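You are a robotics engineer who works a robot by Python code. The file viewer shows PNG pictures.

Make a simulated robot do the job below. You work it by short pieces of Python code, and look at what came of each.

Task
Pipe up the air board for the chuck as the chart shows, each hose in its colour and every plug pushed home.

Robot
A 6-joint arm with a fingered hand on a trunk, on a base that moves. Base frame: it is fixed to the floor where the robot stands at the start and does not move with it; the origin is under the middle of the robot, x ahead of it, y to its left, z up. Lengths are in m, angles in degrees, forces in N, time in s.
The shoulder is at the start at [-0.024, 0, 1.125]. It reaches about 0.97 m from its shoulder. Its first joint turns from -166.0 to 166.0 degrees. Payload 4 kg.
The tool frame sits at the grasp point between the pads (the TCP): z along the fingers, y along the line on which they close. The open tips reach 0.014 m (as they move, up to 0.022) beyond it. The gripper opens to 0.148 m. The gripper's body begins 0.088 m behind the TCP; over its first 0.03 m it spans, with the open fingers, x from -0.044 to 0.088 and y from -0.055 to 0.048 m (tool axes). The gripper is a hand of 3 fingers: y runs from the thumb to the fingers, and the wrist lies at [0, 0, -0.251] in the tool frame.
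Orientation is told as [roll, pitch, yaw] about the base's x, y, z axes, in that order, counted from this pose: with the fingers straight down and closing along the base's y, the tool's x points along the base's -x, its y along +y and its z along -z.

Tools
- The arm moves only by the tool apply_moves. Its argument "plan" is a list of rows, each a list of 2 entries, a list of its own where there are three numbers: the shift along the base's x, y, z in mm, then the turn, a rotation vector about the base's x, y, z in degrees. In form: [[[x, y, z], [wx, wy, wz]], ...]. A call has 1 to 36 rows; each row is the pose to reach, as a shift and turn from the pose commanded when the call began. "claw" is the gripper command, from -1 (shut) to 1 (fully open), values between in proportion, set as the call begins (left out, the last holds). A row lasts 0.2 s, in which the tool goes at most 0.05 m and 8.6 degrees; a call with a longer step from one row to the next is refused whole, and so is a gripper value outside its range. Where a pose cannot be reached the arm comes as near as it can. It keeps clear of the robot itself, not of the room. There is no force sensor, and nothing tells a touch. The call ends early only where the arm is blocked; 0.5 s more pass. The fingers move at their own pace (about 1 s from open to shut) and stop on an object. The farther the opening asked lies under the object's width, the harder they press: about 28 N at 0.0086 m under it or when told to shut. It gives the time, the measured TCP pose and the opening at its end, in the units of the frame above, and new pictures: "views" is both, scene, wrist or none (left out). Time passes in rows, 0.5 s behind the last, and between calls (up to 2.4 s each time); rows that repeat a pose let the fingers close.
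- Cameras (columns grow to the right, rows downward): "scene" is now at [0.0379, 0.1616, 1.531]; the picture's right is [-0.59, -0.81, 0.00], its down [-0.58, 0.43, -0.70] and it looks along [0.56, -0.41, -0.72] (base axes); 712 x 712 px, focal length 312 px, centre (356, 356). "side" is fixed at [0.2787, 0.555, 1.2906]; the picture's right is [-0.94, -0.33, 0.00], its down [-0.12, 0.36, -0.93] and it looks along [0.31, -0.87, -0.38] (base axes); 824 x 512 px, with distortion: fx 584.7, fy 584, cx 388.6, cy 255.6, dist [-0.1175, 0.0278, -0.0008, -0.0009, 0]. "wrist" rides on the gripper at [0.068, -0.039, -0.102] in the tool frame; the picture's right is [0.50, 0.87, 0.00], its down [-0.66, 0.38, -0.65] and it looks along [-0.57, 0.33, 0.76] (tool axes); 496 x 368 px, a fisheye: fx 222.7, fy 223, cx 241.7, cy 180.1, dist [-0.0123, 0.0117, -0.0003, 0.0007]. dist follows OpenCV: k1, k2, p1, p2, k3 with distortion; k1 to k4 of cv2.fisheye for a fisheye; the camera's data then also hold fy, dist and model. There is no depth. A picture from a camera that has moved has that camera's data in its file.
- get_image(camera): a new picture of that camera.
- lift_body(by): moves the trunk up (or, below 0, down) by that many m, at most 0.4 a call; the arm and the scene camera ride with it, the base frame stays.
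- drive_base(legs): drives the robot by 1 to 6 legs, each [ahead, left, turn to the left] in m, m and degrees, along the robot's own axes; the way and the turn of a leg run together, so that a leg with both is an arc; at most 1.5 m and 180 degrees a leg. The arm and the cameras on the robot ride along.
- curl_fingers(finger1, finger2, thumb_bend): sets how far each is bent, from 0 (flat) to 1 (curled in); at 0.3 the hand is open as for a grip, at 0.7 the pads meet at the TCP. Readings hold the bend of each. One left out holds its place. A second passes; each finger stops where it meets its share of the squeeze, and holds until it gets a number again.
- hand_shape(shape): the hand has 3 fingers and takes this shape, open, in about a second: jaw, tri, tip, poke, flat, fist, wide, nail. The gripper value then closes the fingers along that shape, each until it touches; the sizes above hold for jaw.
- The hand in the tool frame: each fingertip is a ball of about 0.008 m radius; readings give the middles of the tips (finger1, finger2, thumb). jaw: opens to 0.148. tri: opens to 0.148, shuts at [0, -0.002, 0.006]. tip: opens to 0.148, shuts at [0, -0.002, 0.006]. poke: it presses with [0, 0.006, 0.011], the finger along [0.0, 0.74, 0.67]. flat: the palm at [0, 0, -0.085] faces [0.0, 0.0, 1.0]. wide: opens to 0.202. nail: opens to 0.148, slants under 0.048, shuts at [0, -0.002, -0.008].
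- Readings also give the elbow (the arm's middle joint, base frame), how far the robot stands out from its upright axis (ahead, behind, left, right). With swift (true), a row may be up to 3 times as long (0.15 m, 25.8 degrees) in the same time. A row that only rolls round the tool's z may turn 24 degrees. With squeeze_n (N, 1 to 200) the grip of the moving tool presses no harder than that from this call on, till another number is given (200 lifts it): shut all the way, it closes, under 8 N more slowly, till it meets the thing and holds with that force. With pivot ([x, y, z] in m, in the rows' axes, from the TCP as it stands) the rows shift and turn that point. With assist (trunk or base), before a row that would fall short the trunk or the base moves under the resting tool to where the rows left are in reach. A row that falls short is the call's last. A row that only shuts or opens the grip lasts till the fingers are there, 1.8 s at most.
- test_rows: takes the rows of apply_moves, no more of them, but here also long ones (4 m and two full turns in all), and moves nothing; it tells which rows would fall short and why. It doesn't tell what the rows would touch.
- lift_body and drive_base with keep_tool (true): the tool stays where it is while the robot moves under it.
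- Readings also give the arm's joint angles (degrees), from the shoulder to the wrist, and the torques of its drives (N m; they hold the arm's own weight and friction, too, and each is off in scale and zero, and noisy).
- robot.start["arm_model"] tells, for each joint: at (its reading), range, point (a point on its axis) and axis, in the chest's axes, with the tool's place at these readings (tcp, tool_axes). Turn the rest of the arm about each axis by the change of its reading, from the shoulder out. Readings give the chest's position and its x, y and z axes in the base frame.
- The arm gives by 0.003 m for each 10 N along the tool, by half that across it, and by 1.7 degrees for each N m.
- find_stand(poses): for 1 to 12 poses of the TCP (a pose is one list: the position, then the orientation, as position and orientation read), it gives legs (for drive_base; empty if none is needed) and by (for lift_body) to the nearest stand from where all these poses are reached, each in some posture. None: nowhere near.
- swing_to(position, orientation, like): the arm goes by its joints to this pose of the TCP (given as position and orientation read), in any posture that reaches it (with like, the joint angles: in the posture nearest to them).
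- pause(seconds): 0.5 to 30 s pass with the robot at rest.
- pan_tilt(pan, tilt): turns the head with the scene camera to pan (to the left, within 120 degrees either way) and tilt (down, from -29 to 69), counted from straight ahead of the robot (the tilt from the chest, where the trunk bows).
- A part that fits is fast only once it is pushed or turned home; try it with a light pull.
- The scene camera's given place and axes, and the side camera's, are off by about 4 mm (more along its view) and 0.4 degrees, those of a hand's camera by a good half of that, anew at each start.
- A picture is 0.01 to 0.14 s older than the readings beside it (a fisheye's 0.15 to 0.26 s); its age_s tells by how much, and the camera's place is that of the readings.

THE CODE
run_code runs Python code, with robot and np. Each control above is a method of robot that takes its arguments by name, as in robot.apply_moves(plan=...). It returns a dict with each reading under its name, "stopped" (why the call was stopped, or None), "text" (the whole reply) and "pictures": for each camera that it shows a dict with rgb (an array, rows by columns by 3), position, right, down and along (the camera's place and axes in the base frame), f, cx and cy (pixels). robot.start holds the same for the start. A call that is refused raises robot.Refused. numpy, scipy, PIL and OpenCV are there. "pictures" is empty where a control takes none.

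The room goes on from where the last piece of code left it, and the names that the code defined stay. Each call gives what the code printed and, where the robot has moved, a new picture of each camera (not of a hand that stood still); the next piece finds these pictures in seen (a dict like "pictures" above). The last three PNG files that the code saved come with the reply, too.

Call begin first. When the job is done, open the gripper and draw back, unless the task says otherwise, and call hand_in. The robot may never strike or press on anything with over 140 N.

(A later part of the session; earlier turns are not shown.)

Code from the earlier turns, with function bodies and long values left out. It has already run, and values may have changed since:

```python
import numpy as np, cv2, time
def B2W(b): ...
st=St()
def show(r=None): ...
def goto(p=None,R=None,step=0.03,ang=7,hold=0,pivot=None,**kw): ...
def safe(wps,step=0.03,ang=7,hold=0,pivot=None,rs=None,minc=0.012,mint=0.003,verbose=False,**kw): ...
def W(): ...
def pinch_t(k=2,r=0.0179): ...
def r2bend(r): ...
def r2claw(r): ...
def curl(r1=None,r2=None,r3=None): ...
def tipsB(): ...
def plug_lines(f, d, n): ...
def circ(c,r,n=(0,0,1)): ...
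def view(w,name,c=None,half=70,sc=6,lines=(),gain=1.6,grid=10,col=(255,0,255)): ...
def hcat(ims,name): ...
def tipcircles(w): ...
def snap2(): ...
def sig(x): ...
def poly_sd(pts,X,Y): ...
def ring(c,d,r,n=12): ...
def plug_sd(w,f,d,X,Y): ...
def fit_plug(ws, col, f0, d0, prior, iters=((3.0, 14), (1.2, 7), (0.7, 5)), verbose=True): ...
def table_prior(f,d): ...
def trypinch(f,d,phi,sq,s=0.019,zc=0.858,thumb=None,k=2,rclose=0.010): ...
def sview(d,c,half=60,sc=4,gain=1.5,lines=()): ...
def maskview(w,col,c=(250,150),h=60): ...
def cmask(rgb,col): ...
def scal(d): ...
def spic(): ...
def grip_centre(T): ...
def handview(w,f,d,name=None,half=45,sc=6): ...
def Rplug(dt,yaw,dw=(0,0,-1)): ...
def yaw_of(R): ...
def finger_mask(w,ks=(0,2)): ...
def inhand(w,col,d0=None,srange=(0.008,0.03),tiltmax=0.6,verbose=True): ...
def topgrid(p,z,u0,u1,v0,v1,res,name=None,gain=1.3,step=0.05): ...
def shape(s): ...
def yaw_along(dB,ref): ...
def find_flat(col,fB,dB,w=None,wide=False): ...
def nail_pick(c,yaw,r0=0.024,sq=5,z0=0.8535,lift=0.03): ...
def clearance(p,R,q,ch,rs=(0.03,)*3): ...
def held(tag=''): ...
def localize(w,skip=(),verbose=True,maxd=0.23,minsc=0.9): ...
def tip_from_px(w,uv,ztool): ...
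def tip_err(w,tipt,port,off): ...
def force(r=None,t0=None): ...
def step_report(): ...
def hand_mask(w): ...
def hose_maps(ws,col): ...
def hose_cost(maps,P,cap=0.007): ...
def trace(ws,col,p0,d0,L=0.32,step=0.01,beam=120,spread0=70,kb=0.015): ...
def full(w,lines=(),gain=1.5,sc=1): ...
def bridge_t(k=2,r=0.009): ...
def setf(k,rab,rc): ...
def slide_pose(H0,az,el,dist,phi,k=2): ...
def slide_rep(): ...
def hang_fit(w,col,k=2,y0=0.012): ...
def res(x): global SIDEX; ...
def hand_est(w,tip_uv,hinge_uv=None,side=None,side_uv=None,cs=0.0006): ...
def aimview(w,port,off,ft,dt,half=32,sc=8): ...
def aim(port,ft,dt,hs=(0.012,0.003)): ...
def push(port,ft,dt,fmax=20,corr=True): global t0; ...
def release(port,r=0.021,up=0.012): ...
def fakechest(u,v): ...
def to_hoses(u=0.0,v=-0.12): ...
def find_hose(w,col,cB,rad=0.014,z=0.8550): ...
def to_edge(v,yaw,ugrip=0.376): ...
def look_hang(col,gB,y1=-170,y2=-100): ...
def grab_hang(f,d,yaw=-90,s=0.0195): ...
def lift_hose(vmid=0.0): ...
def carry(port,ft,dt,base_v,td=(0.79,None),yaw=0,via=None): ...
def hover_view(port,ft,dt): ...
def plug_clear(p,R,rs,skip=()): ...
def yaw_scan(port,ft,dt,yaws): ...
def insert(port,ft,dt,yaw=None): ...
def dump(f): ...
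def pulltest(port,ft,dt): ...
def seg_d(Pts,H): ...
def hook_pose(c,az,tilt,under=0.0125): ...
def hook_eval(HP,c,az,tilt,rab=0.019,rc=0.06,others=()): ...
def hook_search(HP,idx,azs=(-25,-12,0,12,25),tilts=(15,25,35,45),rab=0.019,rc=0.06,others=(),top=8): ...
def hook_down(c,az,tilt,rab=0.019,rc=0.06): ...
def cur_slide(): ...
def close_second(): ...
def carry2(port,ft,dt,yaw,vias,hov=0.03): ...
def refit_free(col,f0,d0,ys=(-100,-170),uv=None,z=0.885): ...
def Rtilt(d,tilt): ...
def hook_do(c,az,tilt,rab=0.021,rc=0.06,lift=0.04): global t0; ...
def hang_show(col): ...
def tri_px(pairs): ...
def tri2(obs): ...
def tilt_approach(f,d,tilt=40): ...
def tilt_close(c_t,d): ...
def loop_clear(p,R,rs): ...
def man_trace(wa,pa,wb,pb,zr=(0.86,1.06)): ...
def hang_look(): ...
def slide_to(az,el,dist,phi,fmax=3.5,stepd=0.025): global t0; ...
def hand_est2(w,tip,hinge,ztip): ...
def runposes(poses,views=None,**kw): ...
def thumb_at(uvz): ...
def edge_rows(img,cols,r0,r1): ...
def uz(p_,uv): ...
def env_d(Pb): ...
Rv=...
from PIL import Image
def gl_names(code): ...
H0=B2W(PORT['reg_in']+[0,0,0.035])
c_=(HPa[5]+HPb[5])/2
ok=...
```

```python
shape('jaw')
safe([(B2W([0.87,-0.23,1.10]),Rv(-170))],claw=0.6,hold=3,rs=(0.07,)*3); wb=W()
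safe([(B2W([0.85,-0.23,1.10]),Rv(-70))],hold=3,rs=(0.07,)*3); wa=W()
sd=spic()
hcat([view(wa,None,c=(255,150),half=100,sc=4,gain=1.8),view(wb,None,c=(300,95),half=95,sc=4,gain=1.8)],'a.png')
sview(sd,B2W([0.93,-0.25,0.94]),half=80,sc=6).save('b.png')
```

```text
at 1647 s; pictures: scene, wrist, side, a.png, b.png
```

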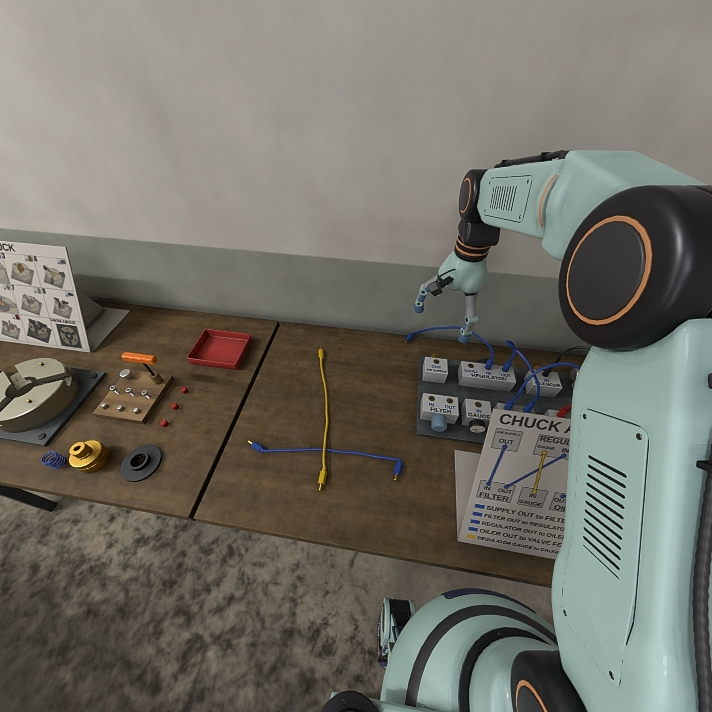

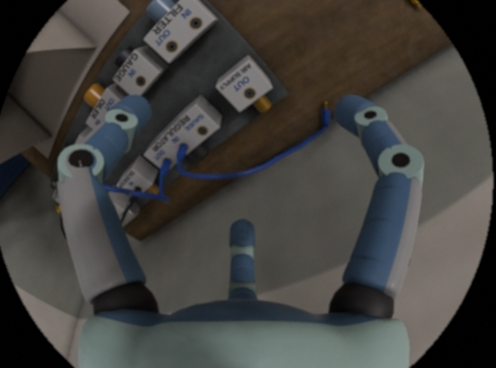

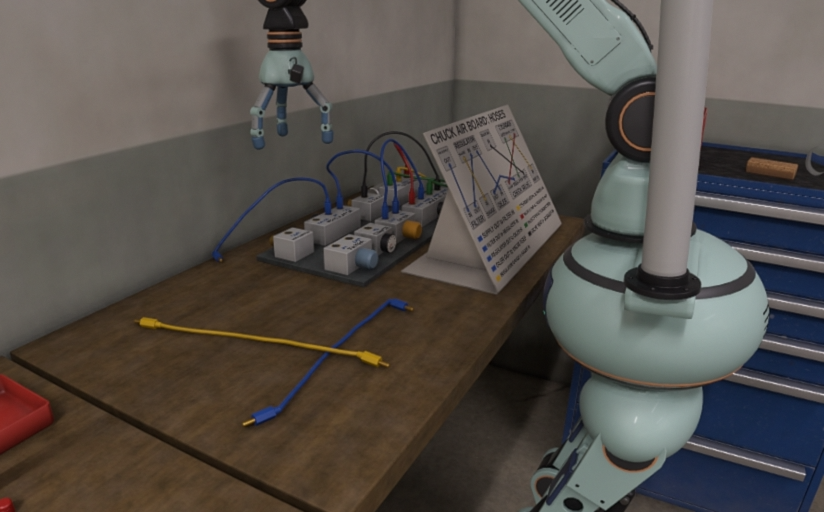

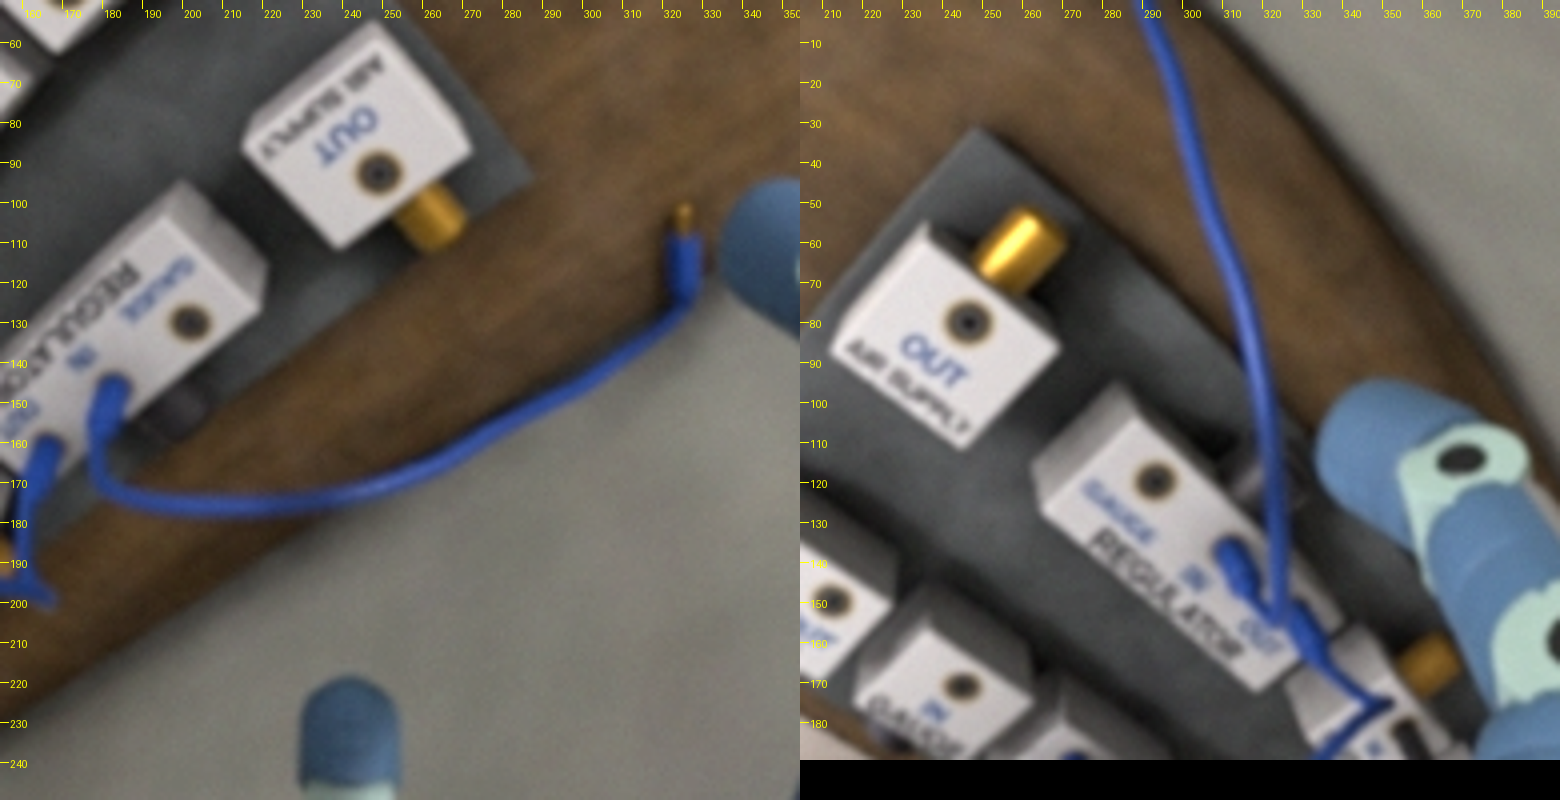

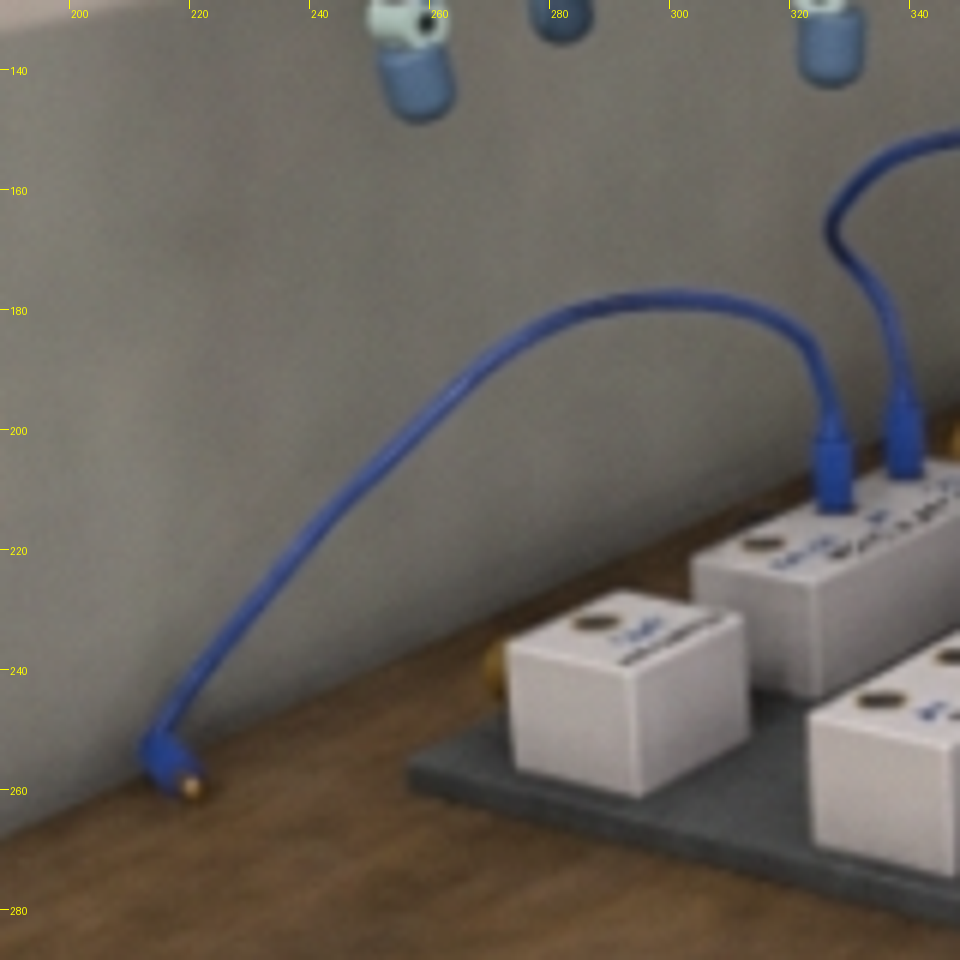

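```python
pa_=[(180,171),(190,174.5),(205,176),(225,175),(245,172),(262,166),(280,156),(300,145),(315,135),(325,126)]
HPa=man_trace(wa,pa_,wb,[(323,155),(324,145),(323.5,130),(322,110),(319,90),(314,70),(307,52),(301,33),(296,15),(290,0),(284,-12)],zr=(0.86,1.02))
print()
HPb=man_trace(wa,pa_,sd,[(327,198),(323,186),(315,180.5),(300,178),(285,180),(272,187),(258,199),(243,214),(228,233),(215,251)],zr=(0.86,1.02))
```

```text
[ 0.8784 -0.3638  0.969 ] 1.07
[ 0.8854 -0.3466  0.9835] 0.0
[ 0.8972 -0.3294  0.989 ] 0.05
[ 0.9119 -0.3087  0.9895] 0.0
[ 0.9267 -0.2887  0.9855] 0.08
[ 0.9397 -0.2709  0.975 ] 0.06
[ 0.9539 -0.2492  0.9565] 0.06
[ 0.9771 -0.2229  0.9255] 0.06
[ 0.9979 -0.1973  0.8935] 0.04
[ 1.0087 -0.1747  0.8705] 9.57

[ 0.8827 -0.3728  0.9575] 0.0
[ 0.8861 -0.3477  0.982 ] 0.04
[ 0.8974 -0.3298  0.9885] 0.07
[ 0.9102 -0.3069  0.9925] 0.04
[ 0.9242 -0.2867  0.9895] 0.03
[ 0.9357 -0.2685  0.981 ] 0.01
[ 0.9485 -0.247   0.9645] 0.01
[ 0.9693 -0.2211  0.937 ] 0.03
[ 0.9938 -0.197   0.8995] 0.01
[ 1.0103 -0.1746  0.868 ] 0.02
at 1647 s; pictures: none, as the robot has not moved
```

```python
HP=np.vstack([H0,(HPa[:9]+HPb[:9])/2])
c_=(HPa[3]+HPb[3])/2
print({k_:round(float(v_),4) for k_,v_ in hook_eval(HP,c_,55,25,0.024,0.06).items()})
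safe([(B2W([0.87,-0.27,1.10]),Rv(-150))],rs=(0.07,)*3)
hook_do(c_,55,25,rab=0.024,rc=0.06,lift=0.012); show(); print(cur_slide())
```

```text
{'blk': 0.0612, 'chart': 0.2015, 'plug': 0.0611, 'hose': 0.0095}
[0.0712 0.2989 0.054 ]
[ 0.1918 -0.4199 -0.3172] [[7.0, 4.0, 4.5], [-7.0, 3.6, 5.2], [-0.6, -62.5, 6.7]]
t 1659.9 B [ 0.9126 -0.3061  0.9965] ori [-24.9, -0.1, 135.1] open 0.0517 bend [0.7, 0.7, 0.42] q [8.3, 41.6, 0.0, 81.9, 32.6, 45.2, 96.4] stop None
(np.float64(58.60403430724802), np.float64(33.7661257161069), np.float64(0.08890056401734059))
at 1660 s; pictures: scene, wrist, side, a.png
```

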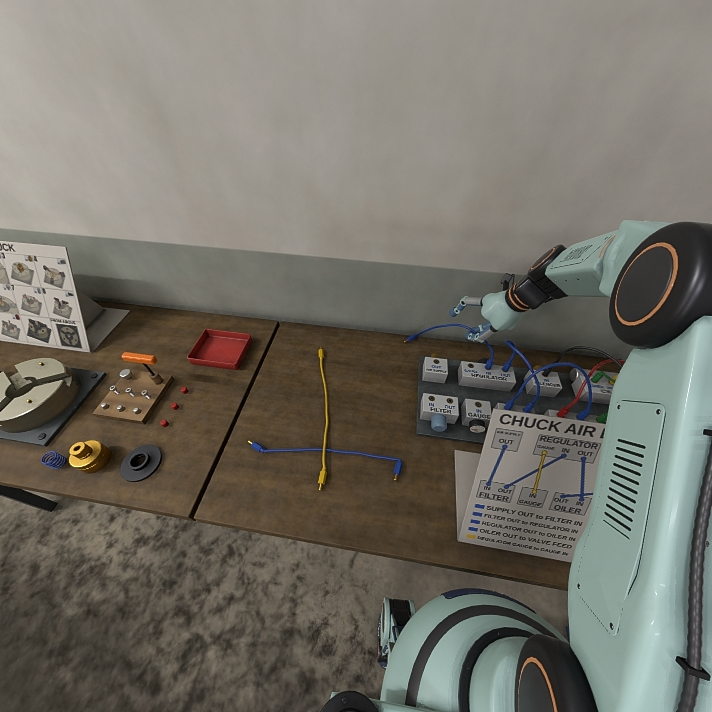

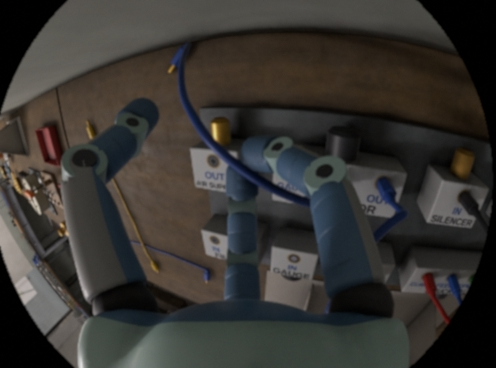

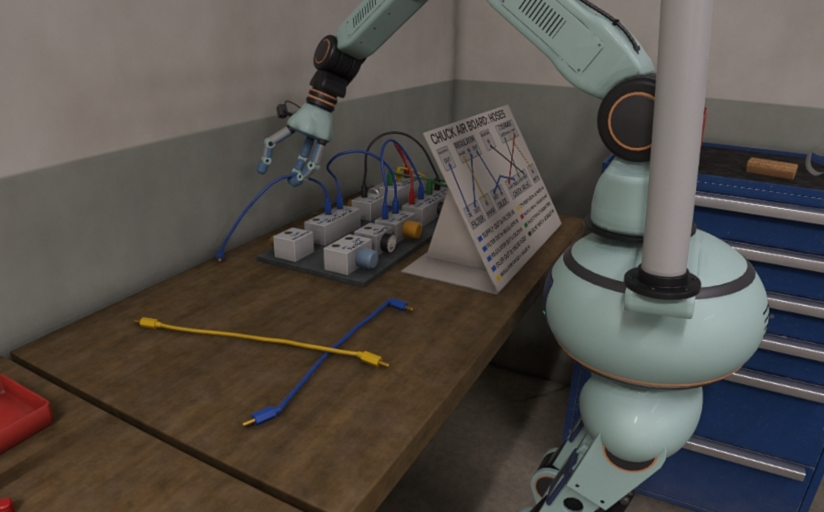

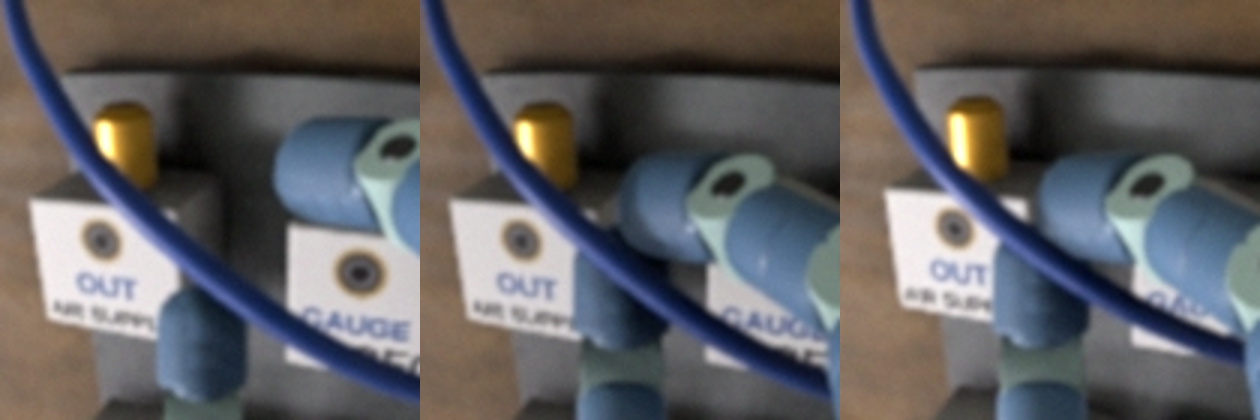

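```python
setf(2,None,0.042)
ok=slide_to(64,27,0.13,30,fmax=4)
if ok: ok=slide_to(76,26,0.18,35,fmax=4,stepd=0.018)
show()
```

```text
d 0.109 dF [ 0.4 -0.6 -1.9] | d 0.128 dF [-1.1 -1.3 -0.2] | 
d 0.144 dF [ 1.   0.2 -0.1] | d 0.162 dF [-0.7 -0.6  0.5] | d 0.180 dF [ 1.2  1.  -0.6] | 
t 1665.6 B [ 0.9124 -0.213   1.0276] ori [-34.9, 0.0, 156.0] open 0.0337 bend [0.7, 0.7, 0.51] q [4.2, 43.9, 0.0, 75.5, 42.4, 57.1, 77.3] stop None
at 1666 s; pictures: scene, wrist, side
```

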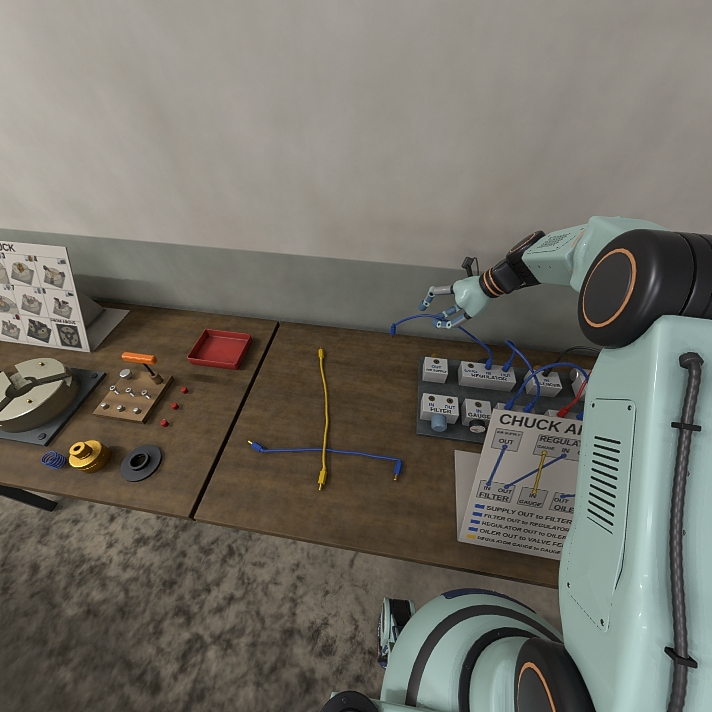

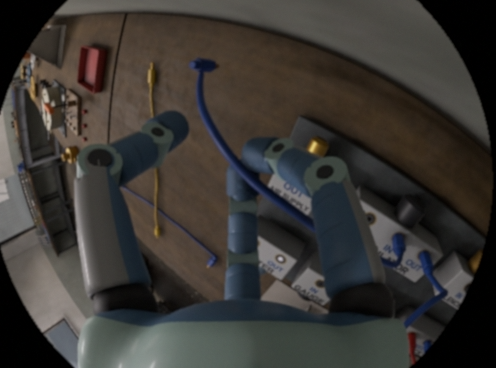

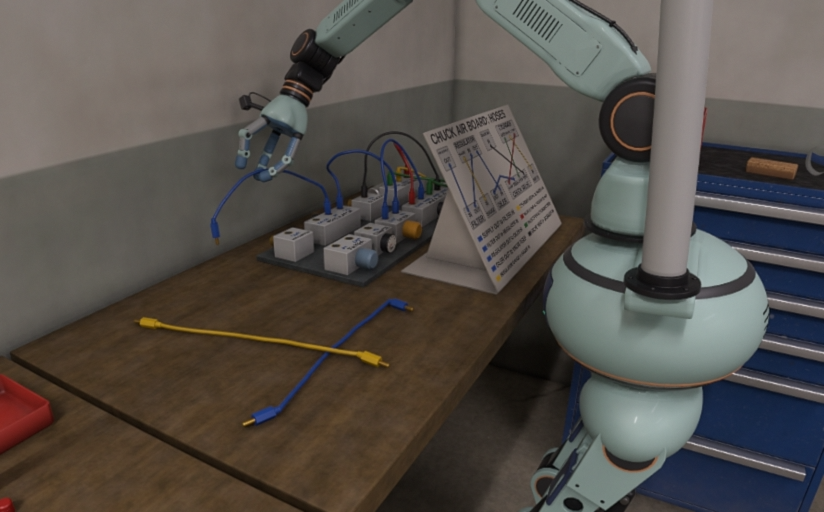

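```python
ok=slide_to(98,27,0.24,35,fmax=4,stepd=0.018)
if ok:
    setf(2,None,0.04)
    ok=slide_to(102,29,0.275,15,fmax=4,stepd=0.018)
w=hang_look(); show()
```

```text
d 0.194 dF [-0.   0.3  0.3] | d 0.208 dF [ 0.3 -0.3  0.2] | d 0.221 dF [ 0.1 -0.  -0.5] | d 0.240 dF [ 0.3 -0.1  1.3] | 
d 0.257 dF [ 0.  -0.8 -0.4] | d 0.273 dF [-0.7 -0.4  0.4] | 
t 1675.5 B [ 0.8232 -0.1339  1.0797] ori [-14.9, -0.1, -178.0] open 0.0319 bend [0.7, 0.7, 0.52] q [-11.4, 33.6, 0.0, 78.8, 15.7, 64.4, 83.9] stop None
at 1676 s; pictures: scene, wrist, side, a.png
```

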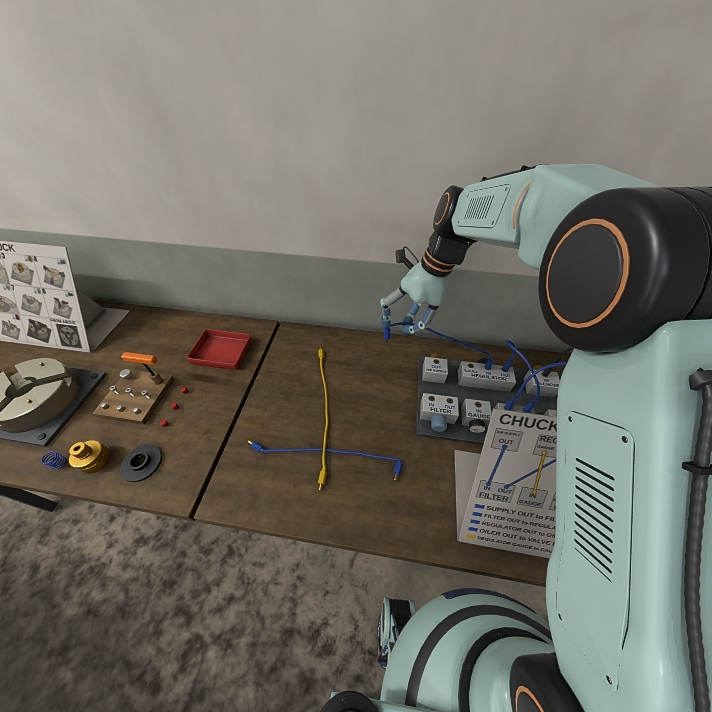

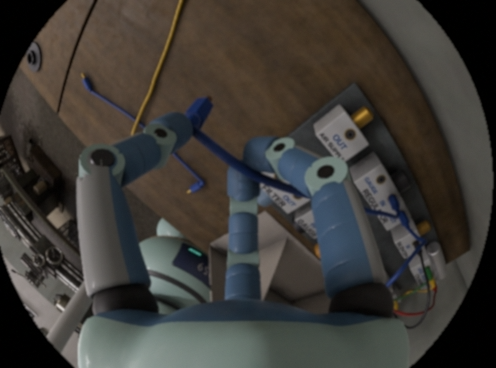

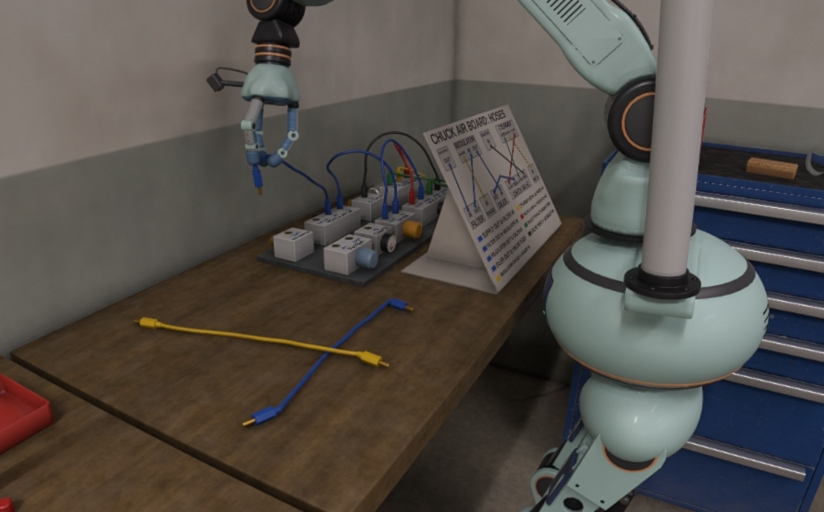

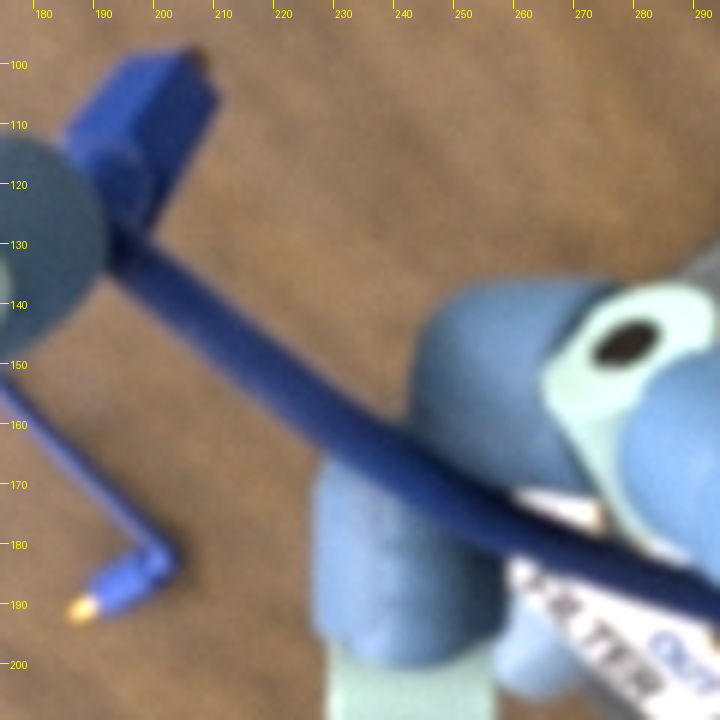

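```python
ok=slide_to(102,30,0.288,15,fmax=4.5)
if ok: ok=slide_to(102,31,0.292,0,fmax=4.5)
w=hang_look(); show(); print(cur_slide())
```

```text
d 0.288 dF [-0.6  2.2  1.5] | 
d 0.289 dF [ 0.2  0.2 -0.6] | d 0.290 dF [-0.8  0.3  0.8] | 
t 1680.8 B [ 0.8207 -0.1222  1.0954] ori [-0.2, 0.1, -178.0] open 0.0309 bend [0.7, 0.71, 0.52] q [-19.0, 33.4, 0.0, 75.4, -1.2, 67.4, 98.8] stop None
(np.float64(102.00000000000001), np.float64(31.0), np.float64(0.29200000000000004))
at 1681 s; pictures: scene, wrist, side, a.png
```

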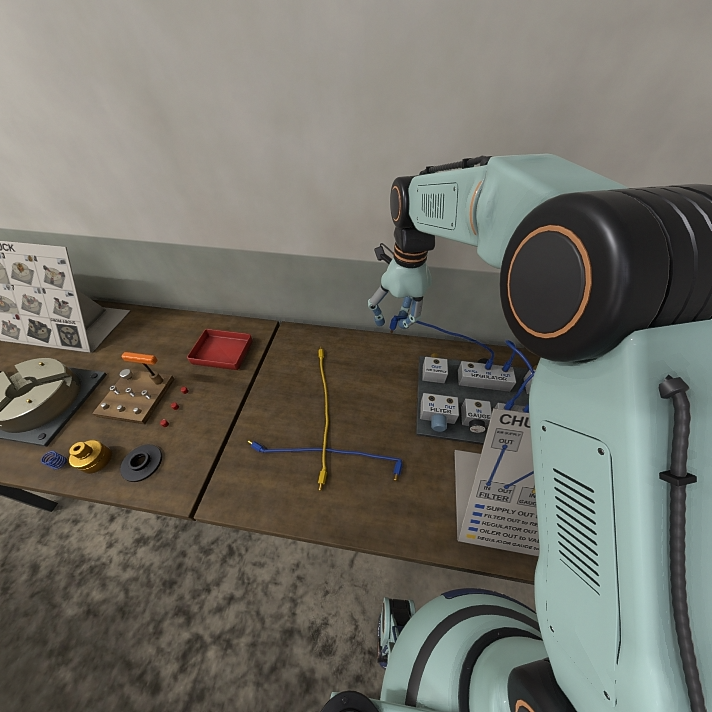

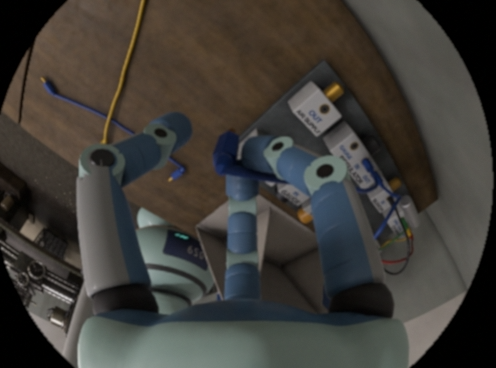

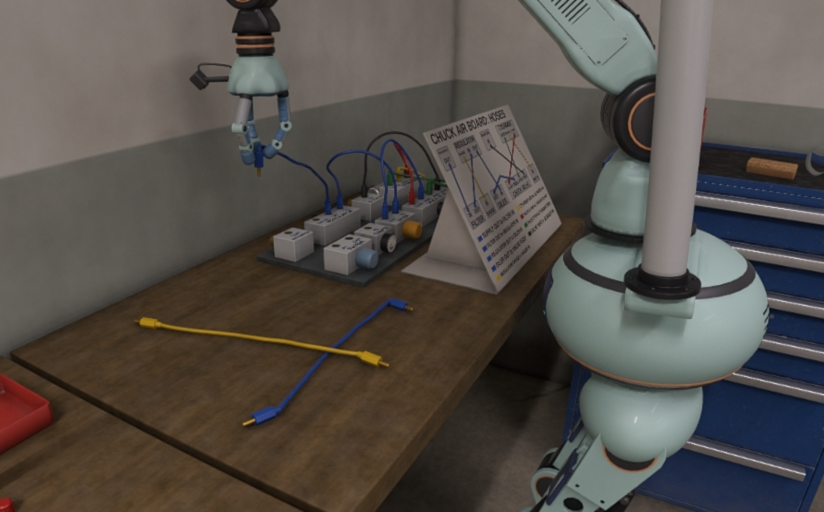

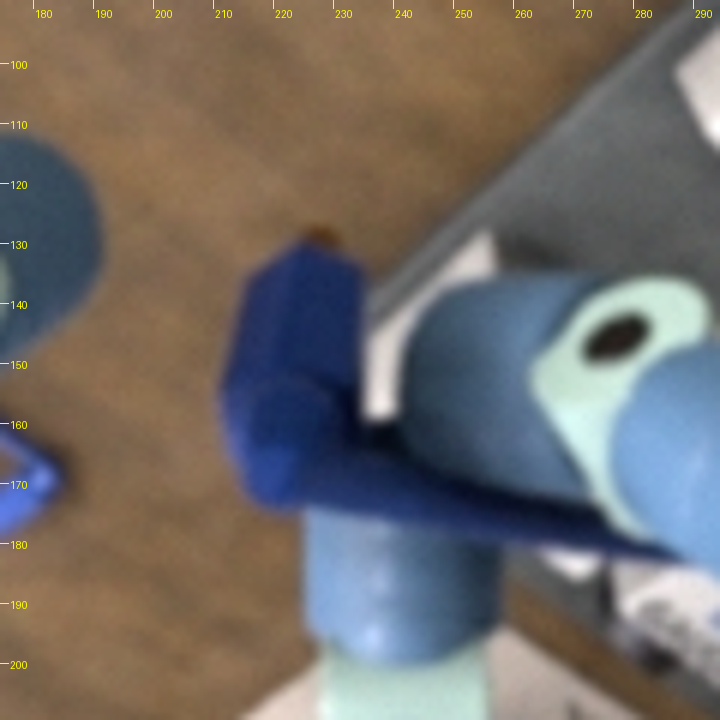

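```python
ok=slide_to(102,31,0.2957,0,fmax=4.5)
w=hang_look(); show()
```

```text
d 0.294 dF [ 0.3  0.4 -0.4] | 
t 1684.1 B [ 0.8192 -0.1191  1.0976] ori [-0.2, 0.1, -178.0] open 0.0309 bend [0.7, 0.71, 0.52] q [-19.3, 33.4, 0.0, 75.0, -1.2, 67.7, 99.1] stop None
at 1684 s; pictures: scene, wrist, side, a.png
```

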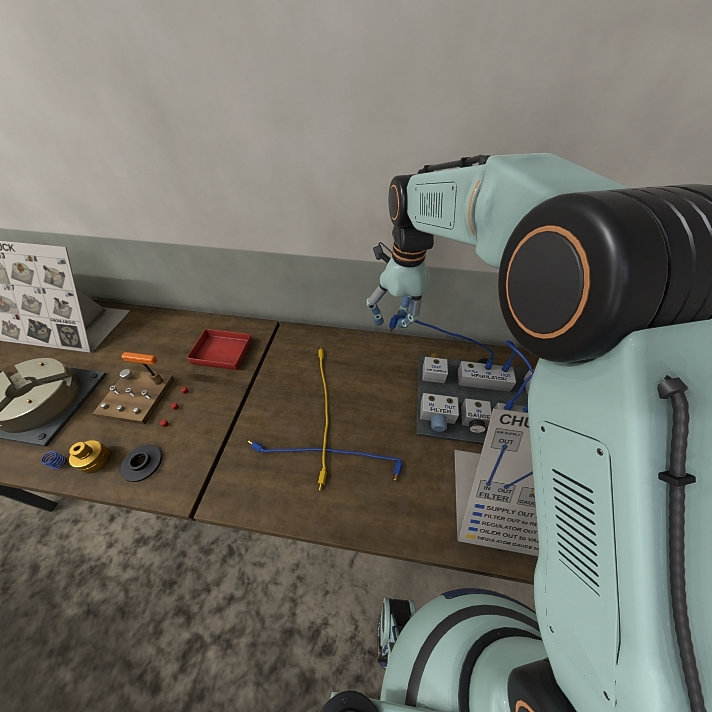

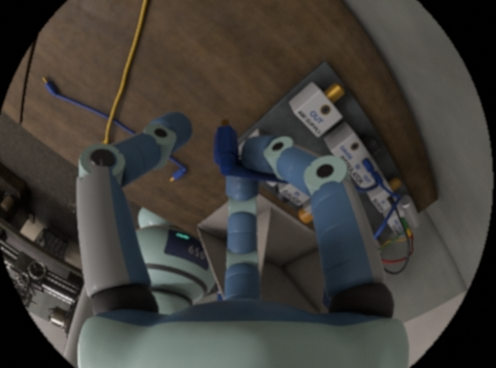

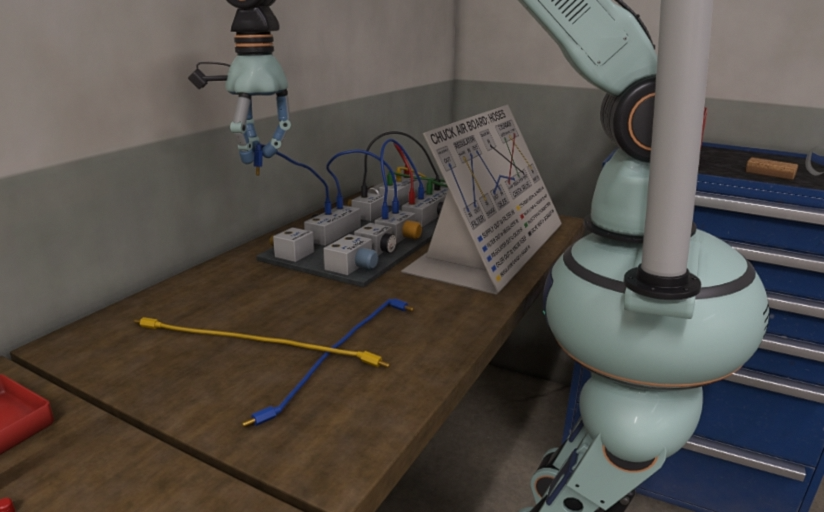

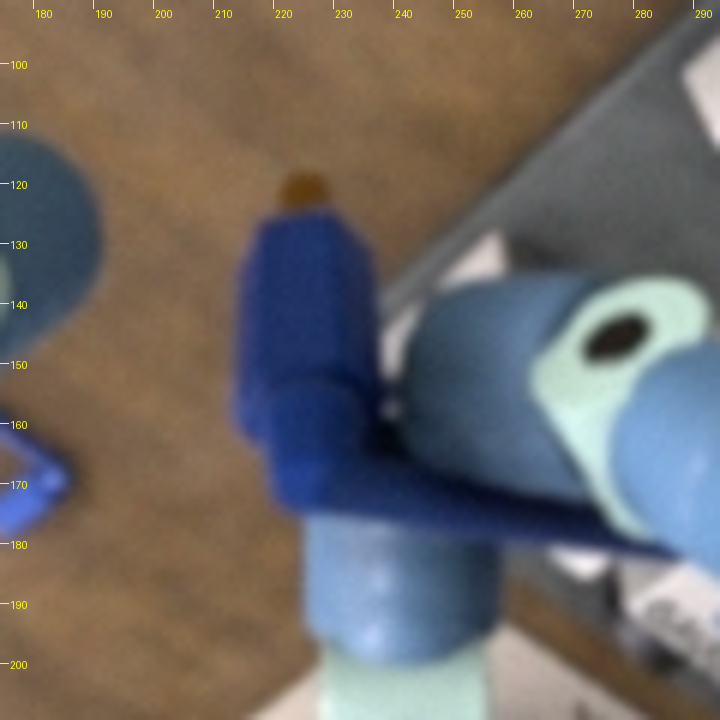

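```python
ok=slide_to(102,31,0.2987,0,fmax=4.5)
goto(hold=6)
w=hang_look(); show()
```

```text
d 0.296 dF [ 0.3 -0.  -0.4] | 
t 1686.6 B [ 0.8194 -0.1165  1.0997] ori [-0.2, 0.1, -178.0] open 0.0309 bend [0.7, 0.71, 0.52] q [-19.6, 33.4, 0.0, 74.7, -1.3, 68.0, 99.4] stop None
at 1687 s; pictures: scene, wrist, side, a.png
```

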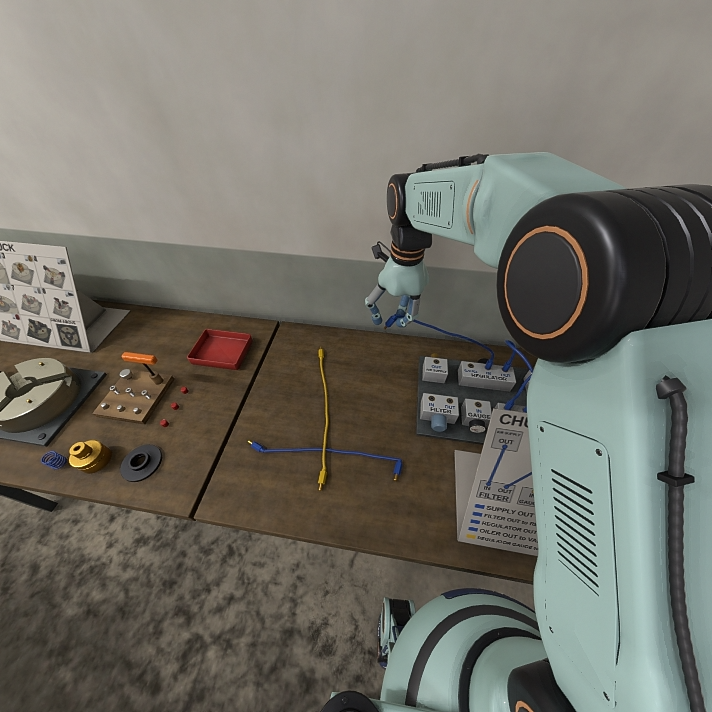

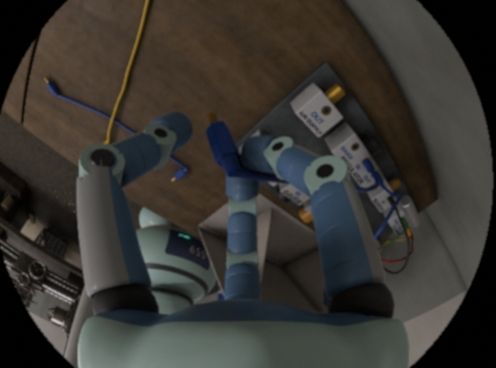

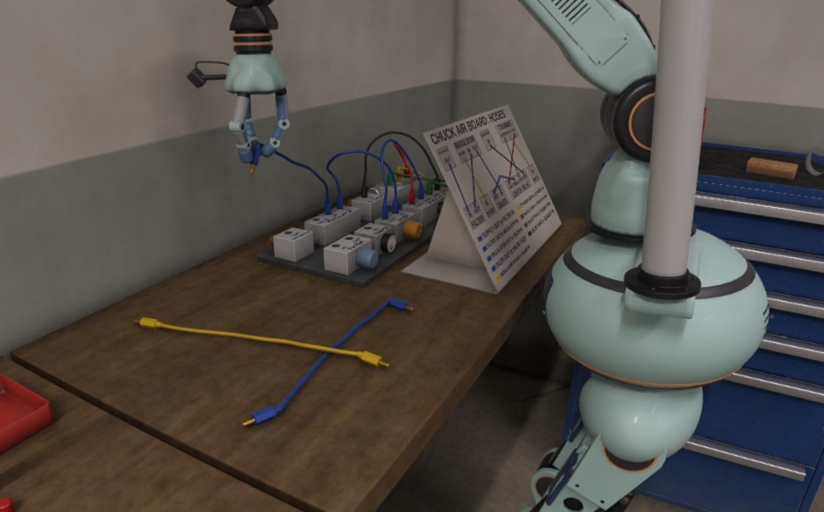

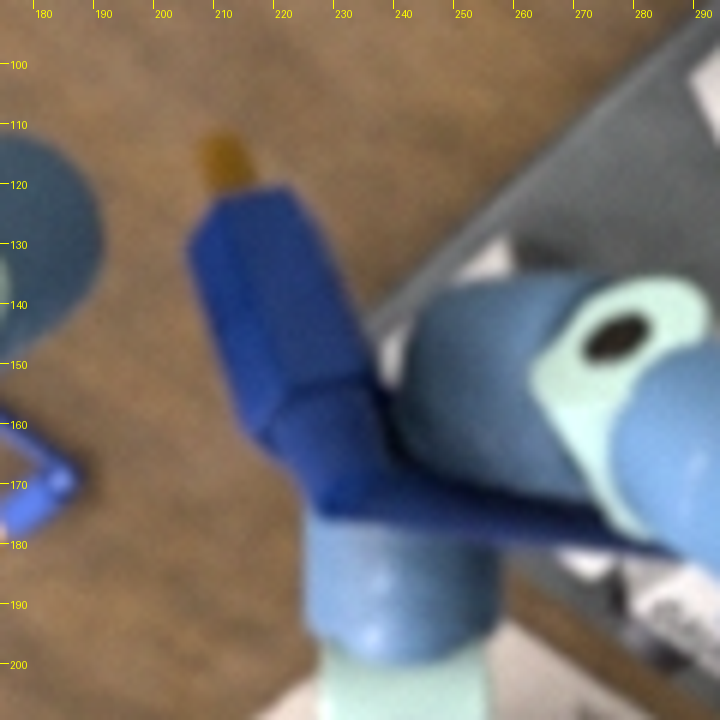

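```python
w=close_second()
sd=spic()
hcat([Image.open('a.png').copy(),sview(sd,st.p,half=26,sc=14,gain=2.0)],'a.png'); show()
```

```text
[[7.7, 3.5, 4.7], [-5.9, 3.9, 4.8], [-0.3, -32.6, 9.7]]
[[6.8, 3.4, 6.1], [-6.5, 2.8, 5.7], [0.2, -25.0, 9.5]]
[[5.3, 5.3, 5.1], [-3.2, 4.3, 4.7], [0.4, -14.6, 7.1]]
held  c [ 0.5 -4.8  5.7] rad 10.0 open 0.0047
t 1691.9 B [ 0.8224 -0.1309  1.0899] ori [-0.2, 0.1, -178.0] open 0.0047 bend [0.71, 0.71, 0.67] q [-18.1, 33.4, 0.0, 76.3, -1.2, 66.4, 97.9] stop None
at 1692 s; pictures: scene, wrist, side, a.png
```

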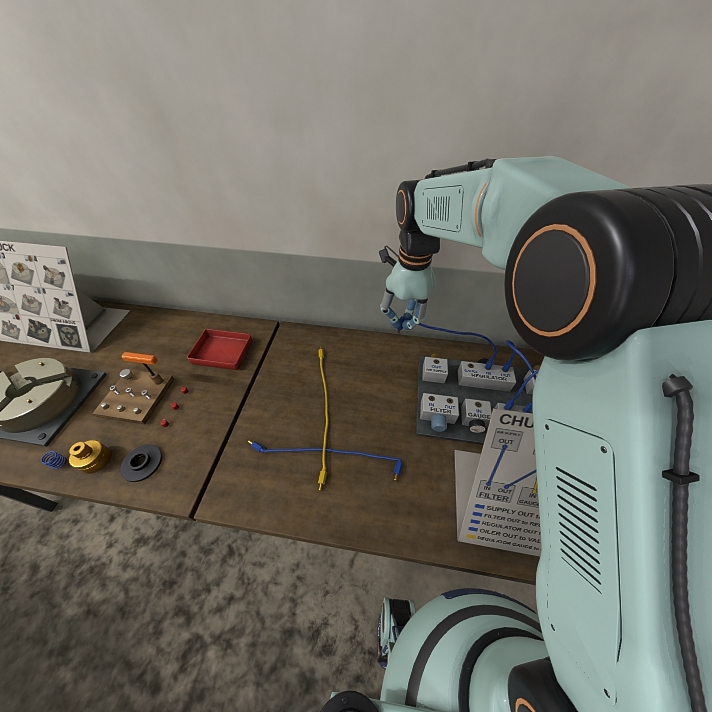

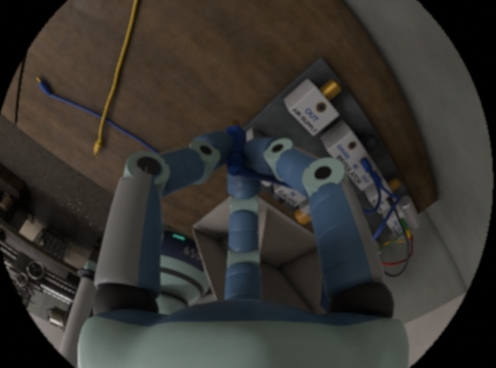

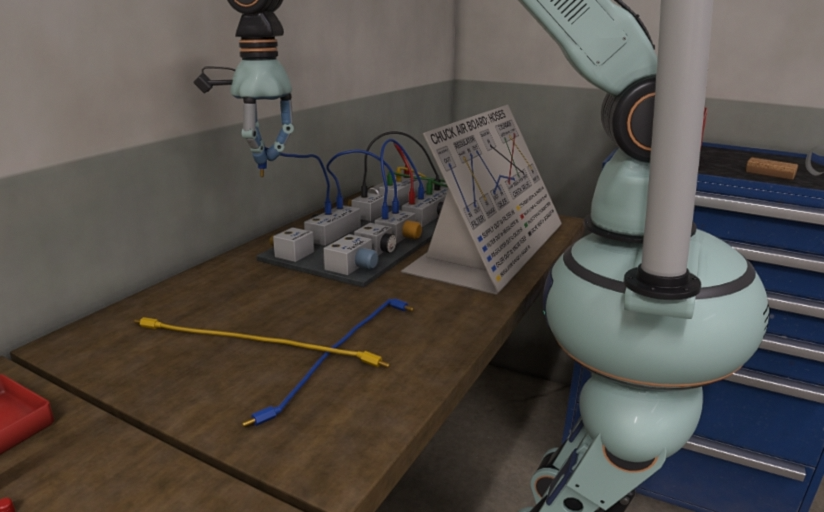

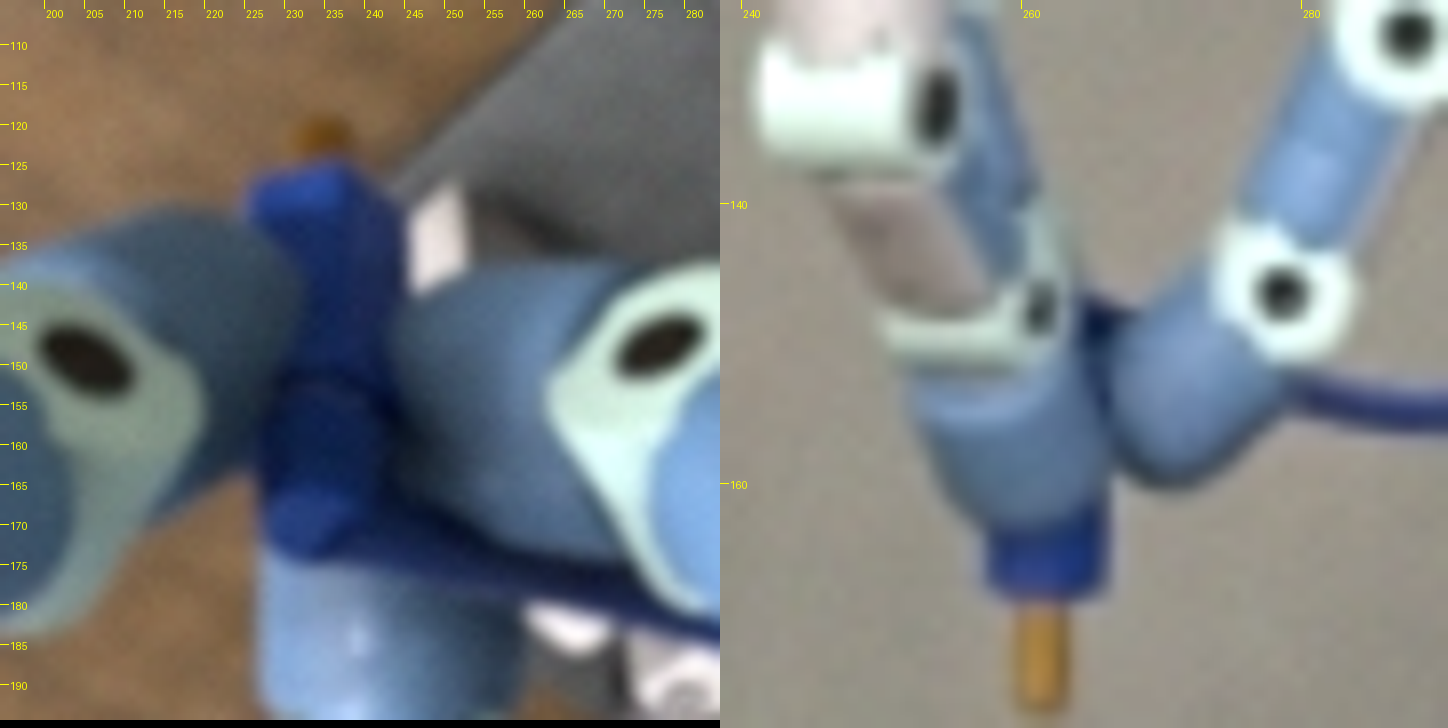

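```python
X_,e_=tri2([(w,(235.0,122.2)),(sd,(261.5,175.8))]); zt=(w['tR'].T@(X_-w['tp'])); print(e_, zt*1000)
ft,dt=hand_est2(w,(235.0,122.2),(233.3,168.5),zt[2])
_f,_d=hand_est(w,(235.0,122.2),(233.3,168.5))
yaw_scan('filt_out',ft,dt,[-170,-150,-130,-110,-90])
```

```text
[[-0.0, -0.0], [0.0, 0.0]] [ 5.4845 -8.805  38.7343]
tip [ 5.5 -8.8 38.7] d [ 0.043 -0.029  0.999]
tip [ 3.  -7.4 45.2] d [ 0.078 -0.061  0.995] tilt 5.7 s 25.7 res 3.5
plug clearance by yaw -170:97/92 -150:87/80 -130:83/74 -110:85/76 -90:93/86
at 1692 s; pictures: none, as the robot has not moved
```

```python
ft,dt=hand_est2(w,(235.0,122.2),(233.3,168.5),0.0395)
carry2('filt_out',ft,dt,-130,[(0.765,-0.185,1.10,-148),(0.75,-0.245,1.08,-135)],hov=0.03)
w=hover_view('filt_out',ft,dt)
sd=spic()
hcat([Image.open('a.png').copy(),sview(sd,st.p,half=26,sc=14,gain=2.0)],'a.png'); show()
```

```text
tip [ 5.1 -8.6 39.5] d [ 0.047 -0.031  0.998]
max dist 0.28325382044697184
held  c [ 2.  -4.1  5.7] rad 10.0 open 0.0048
loc ['filt_in', 'filt_out', 'supply'] [[-0.7, 0.6], [-0.7, 0.5], [-0.4, 0.2]] -> [-0.65  0.49]
t 1696.6 B [ 0.757  -0.274   0.9753] ori [1.9, -2.5, -140.2] open 0.0048 bend [0.71, 0.71, 0.67] q [-6.1, 29.5, 0.0, 104.9, -5.2, 42.2, 51.5] stop None
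at 1697 s; pictures: scene, wrist, side, a.png
```

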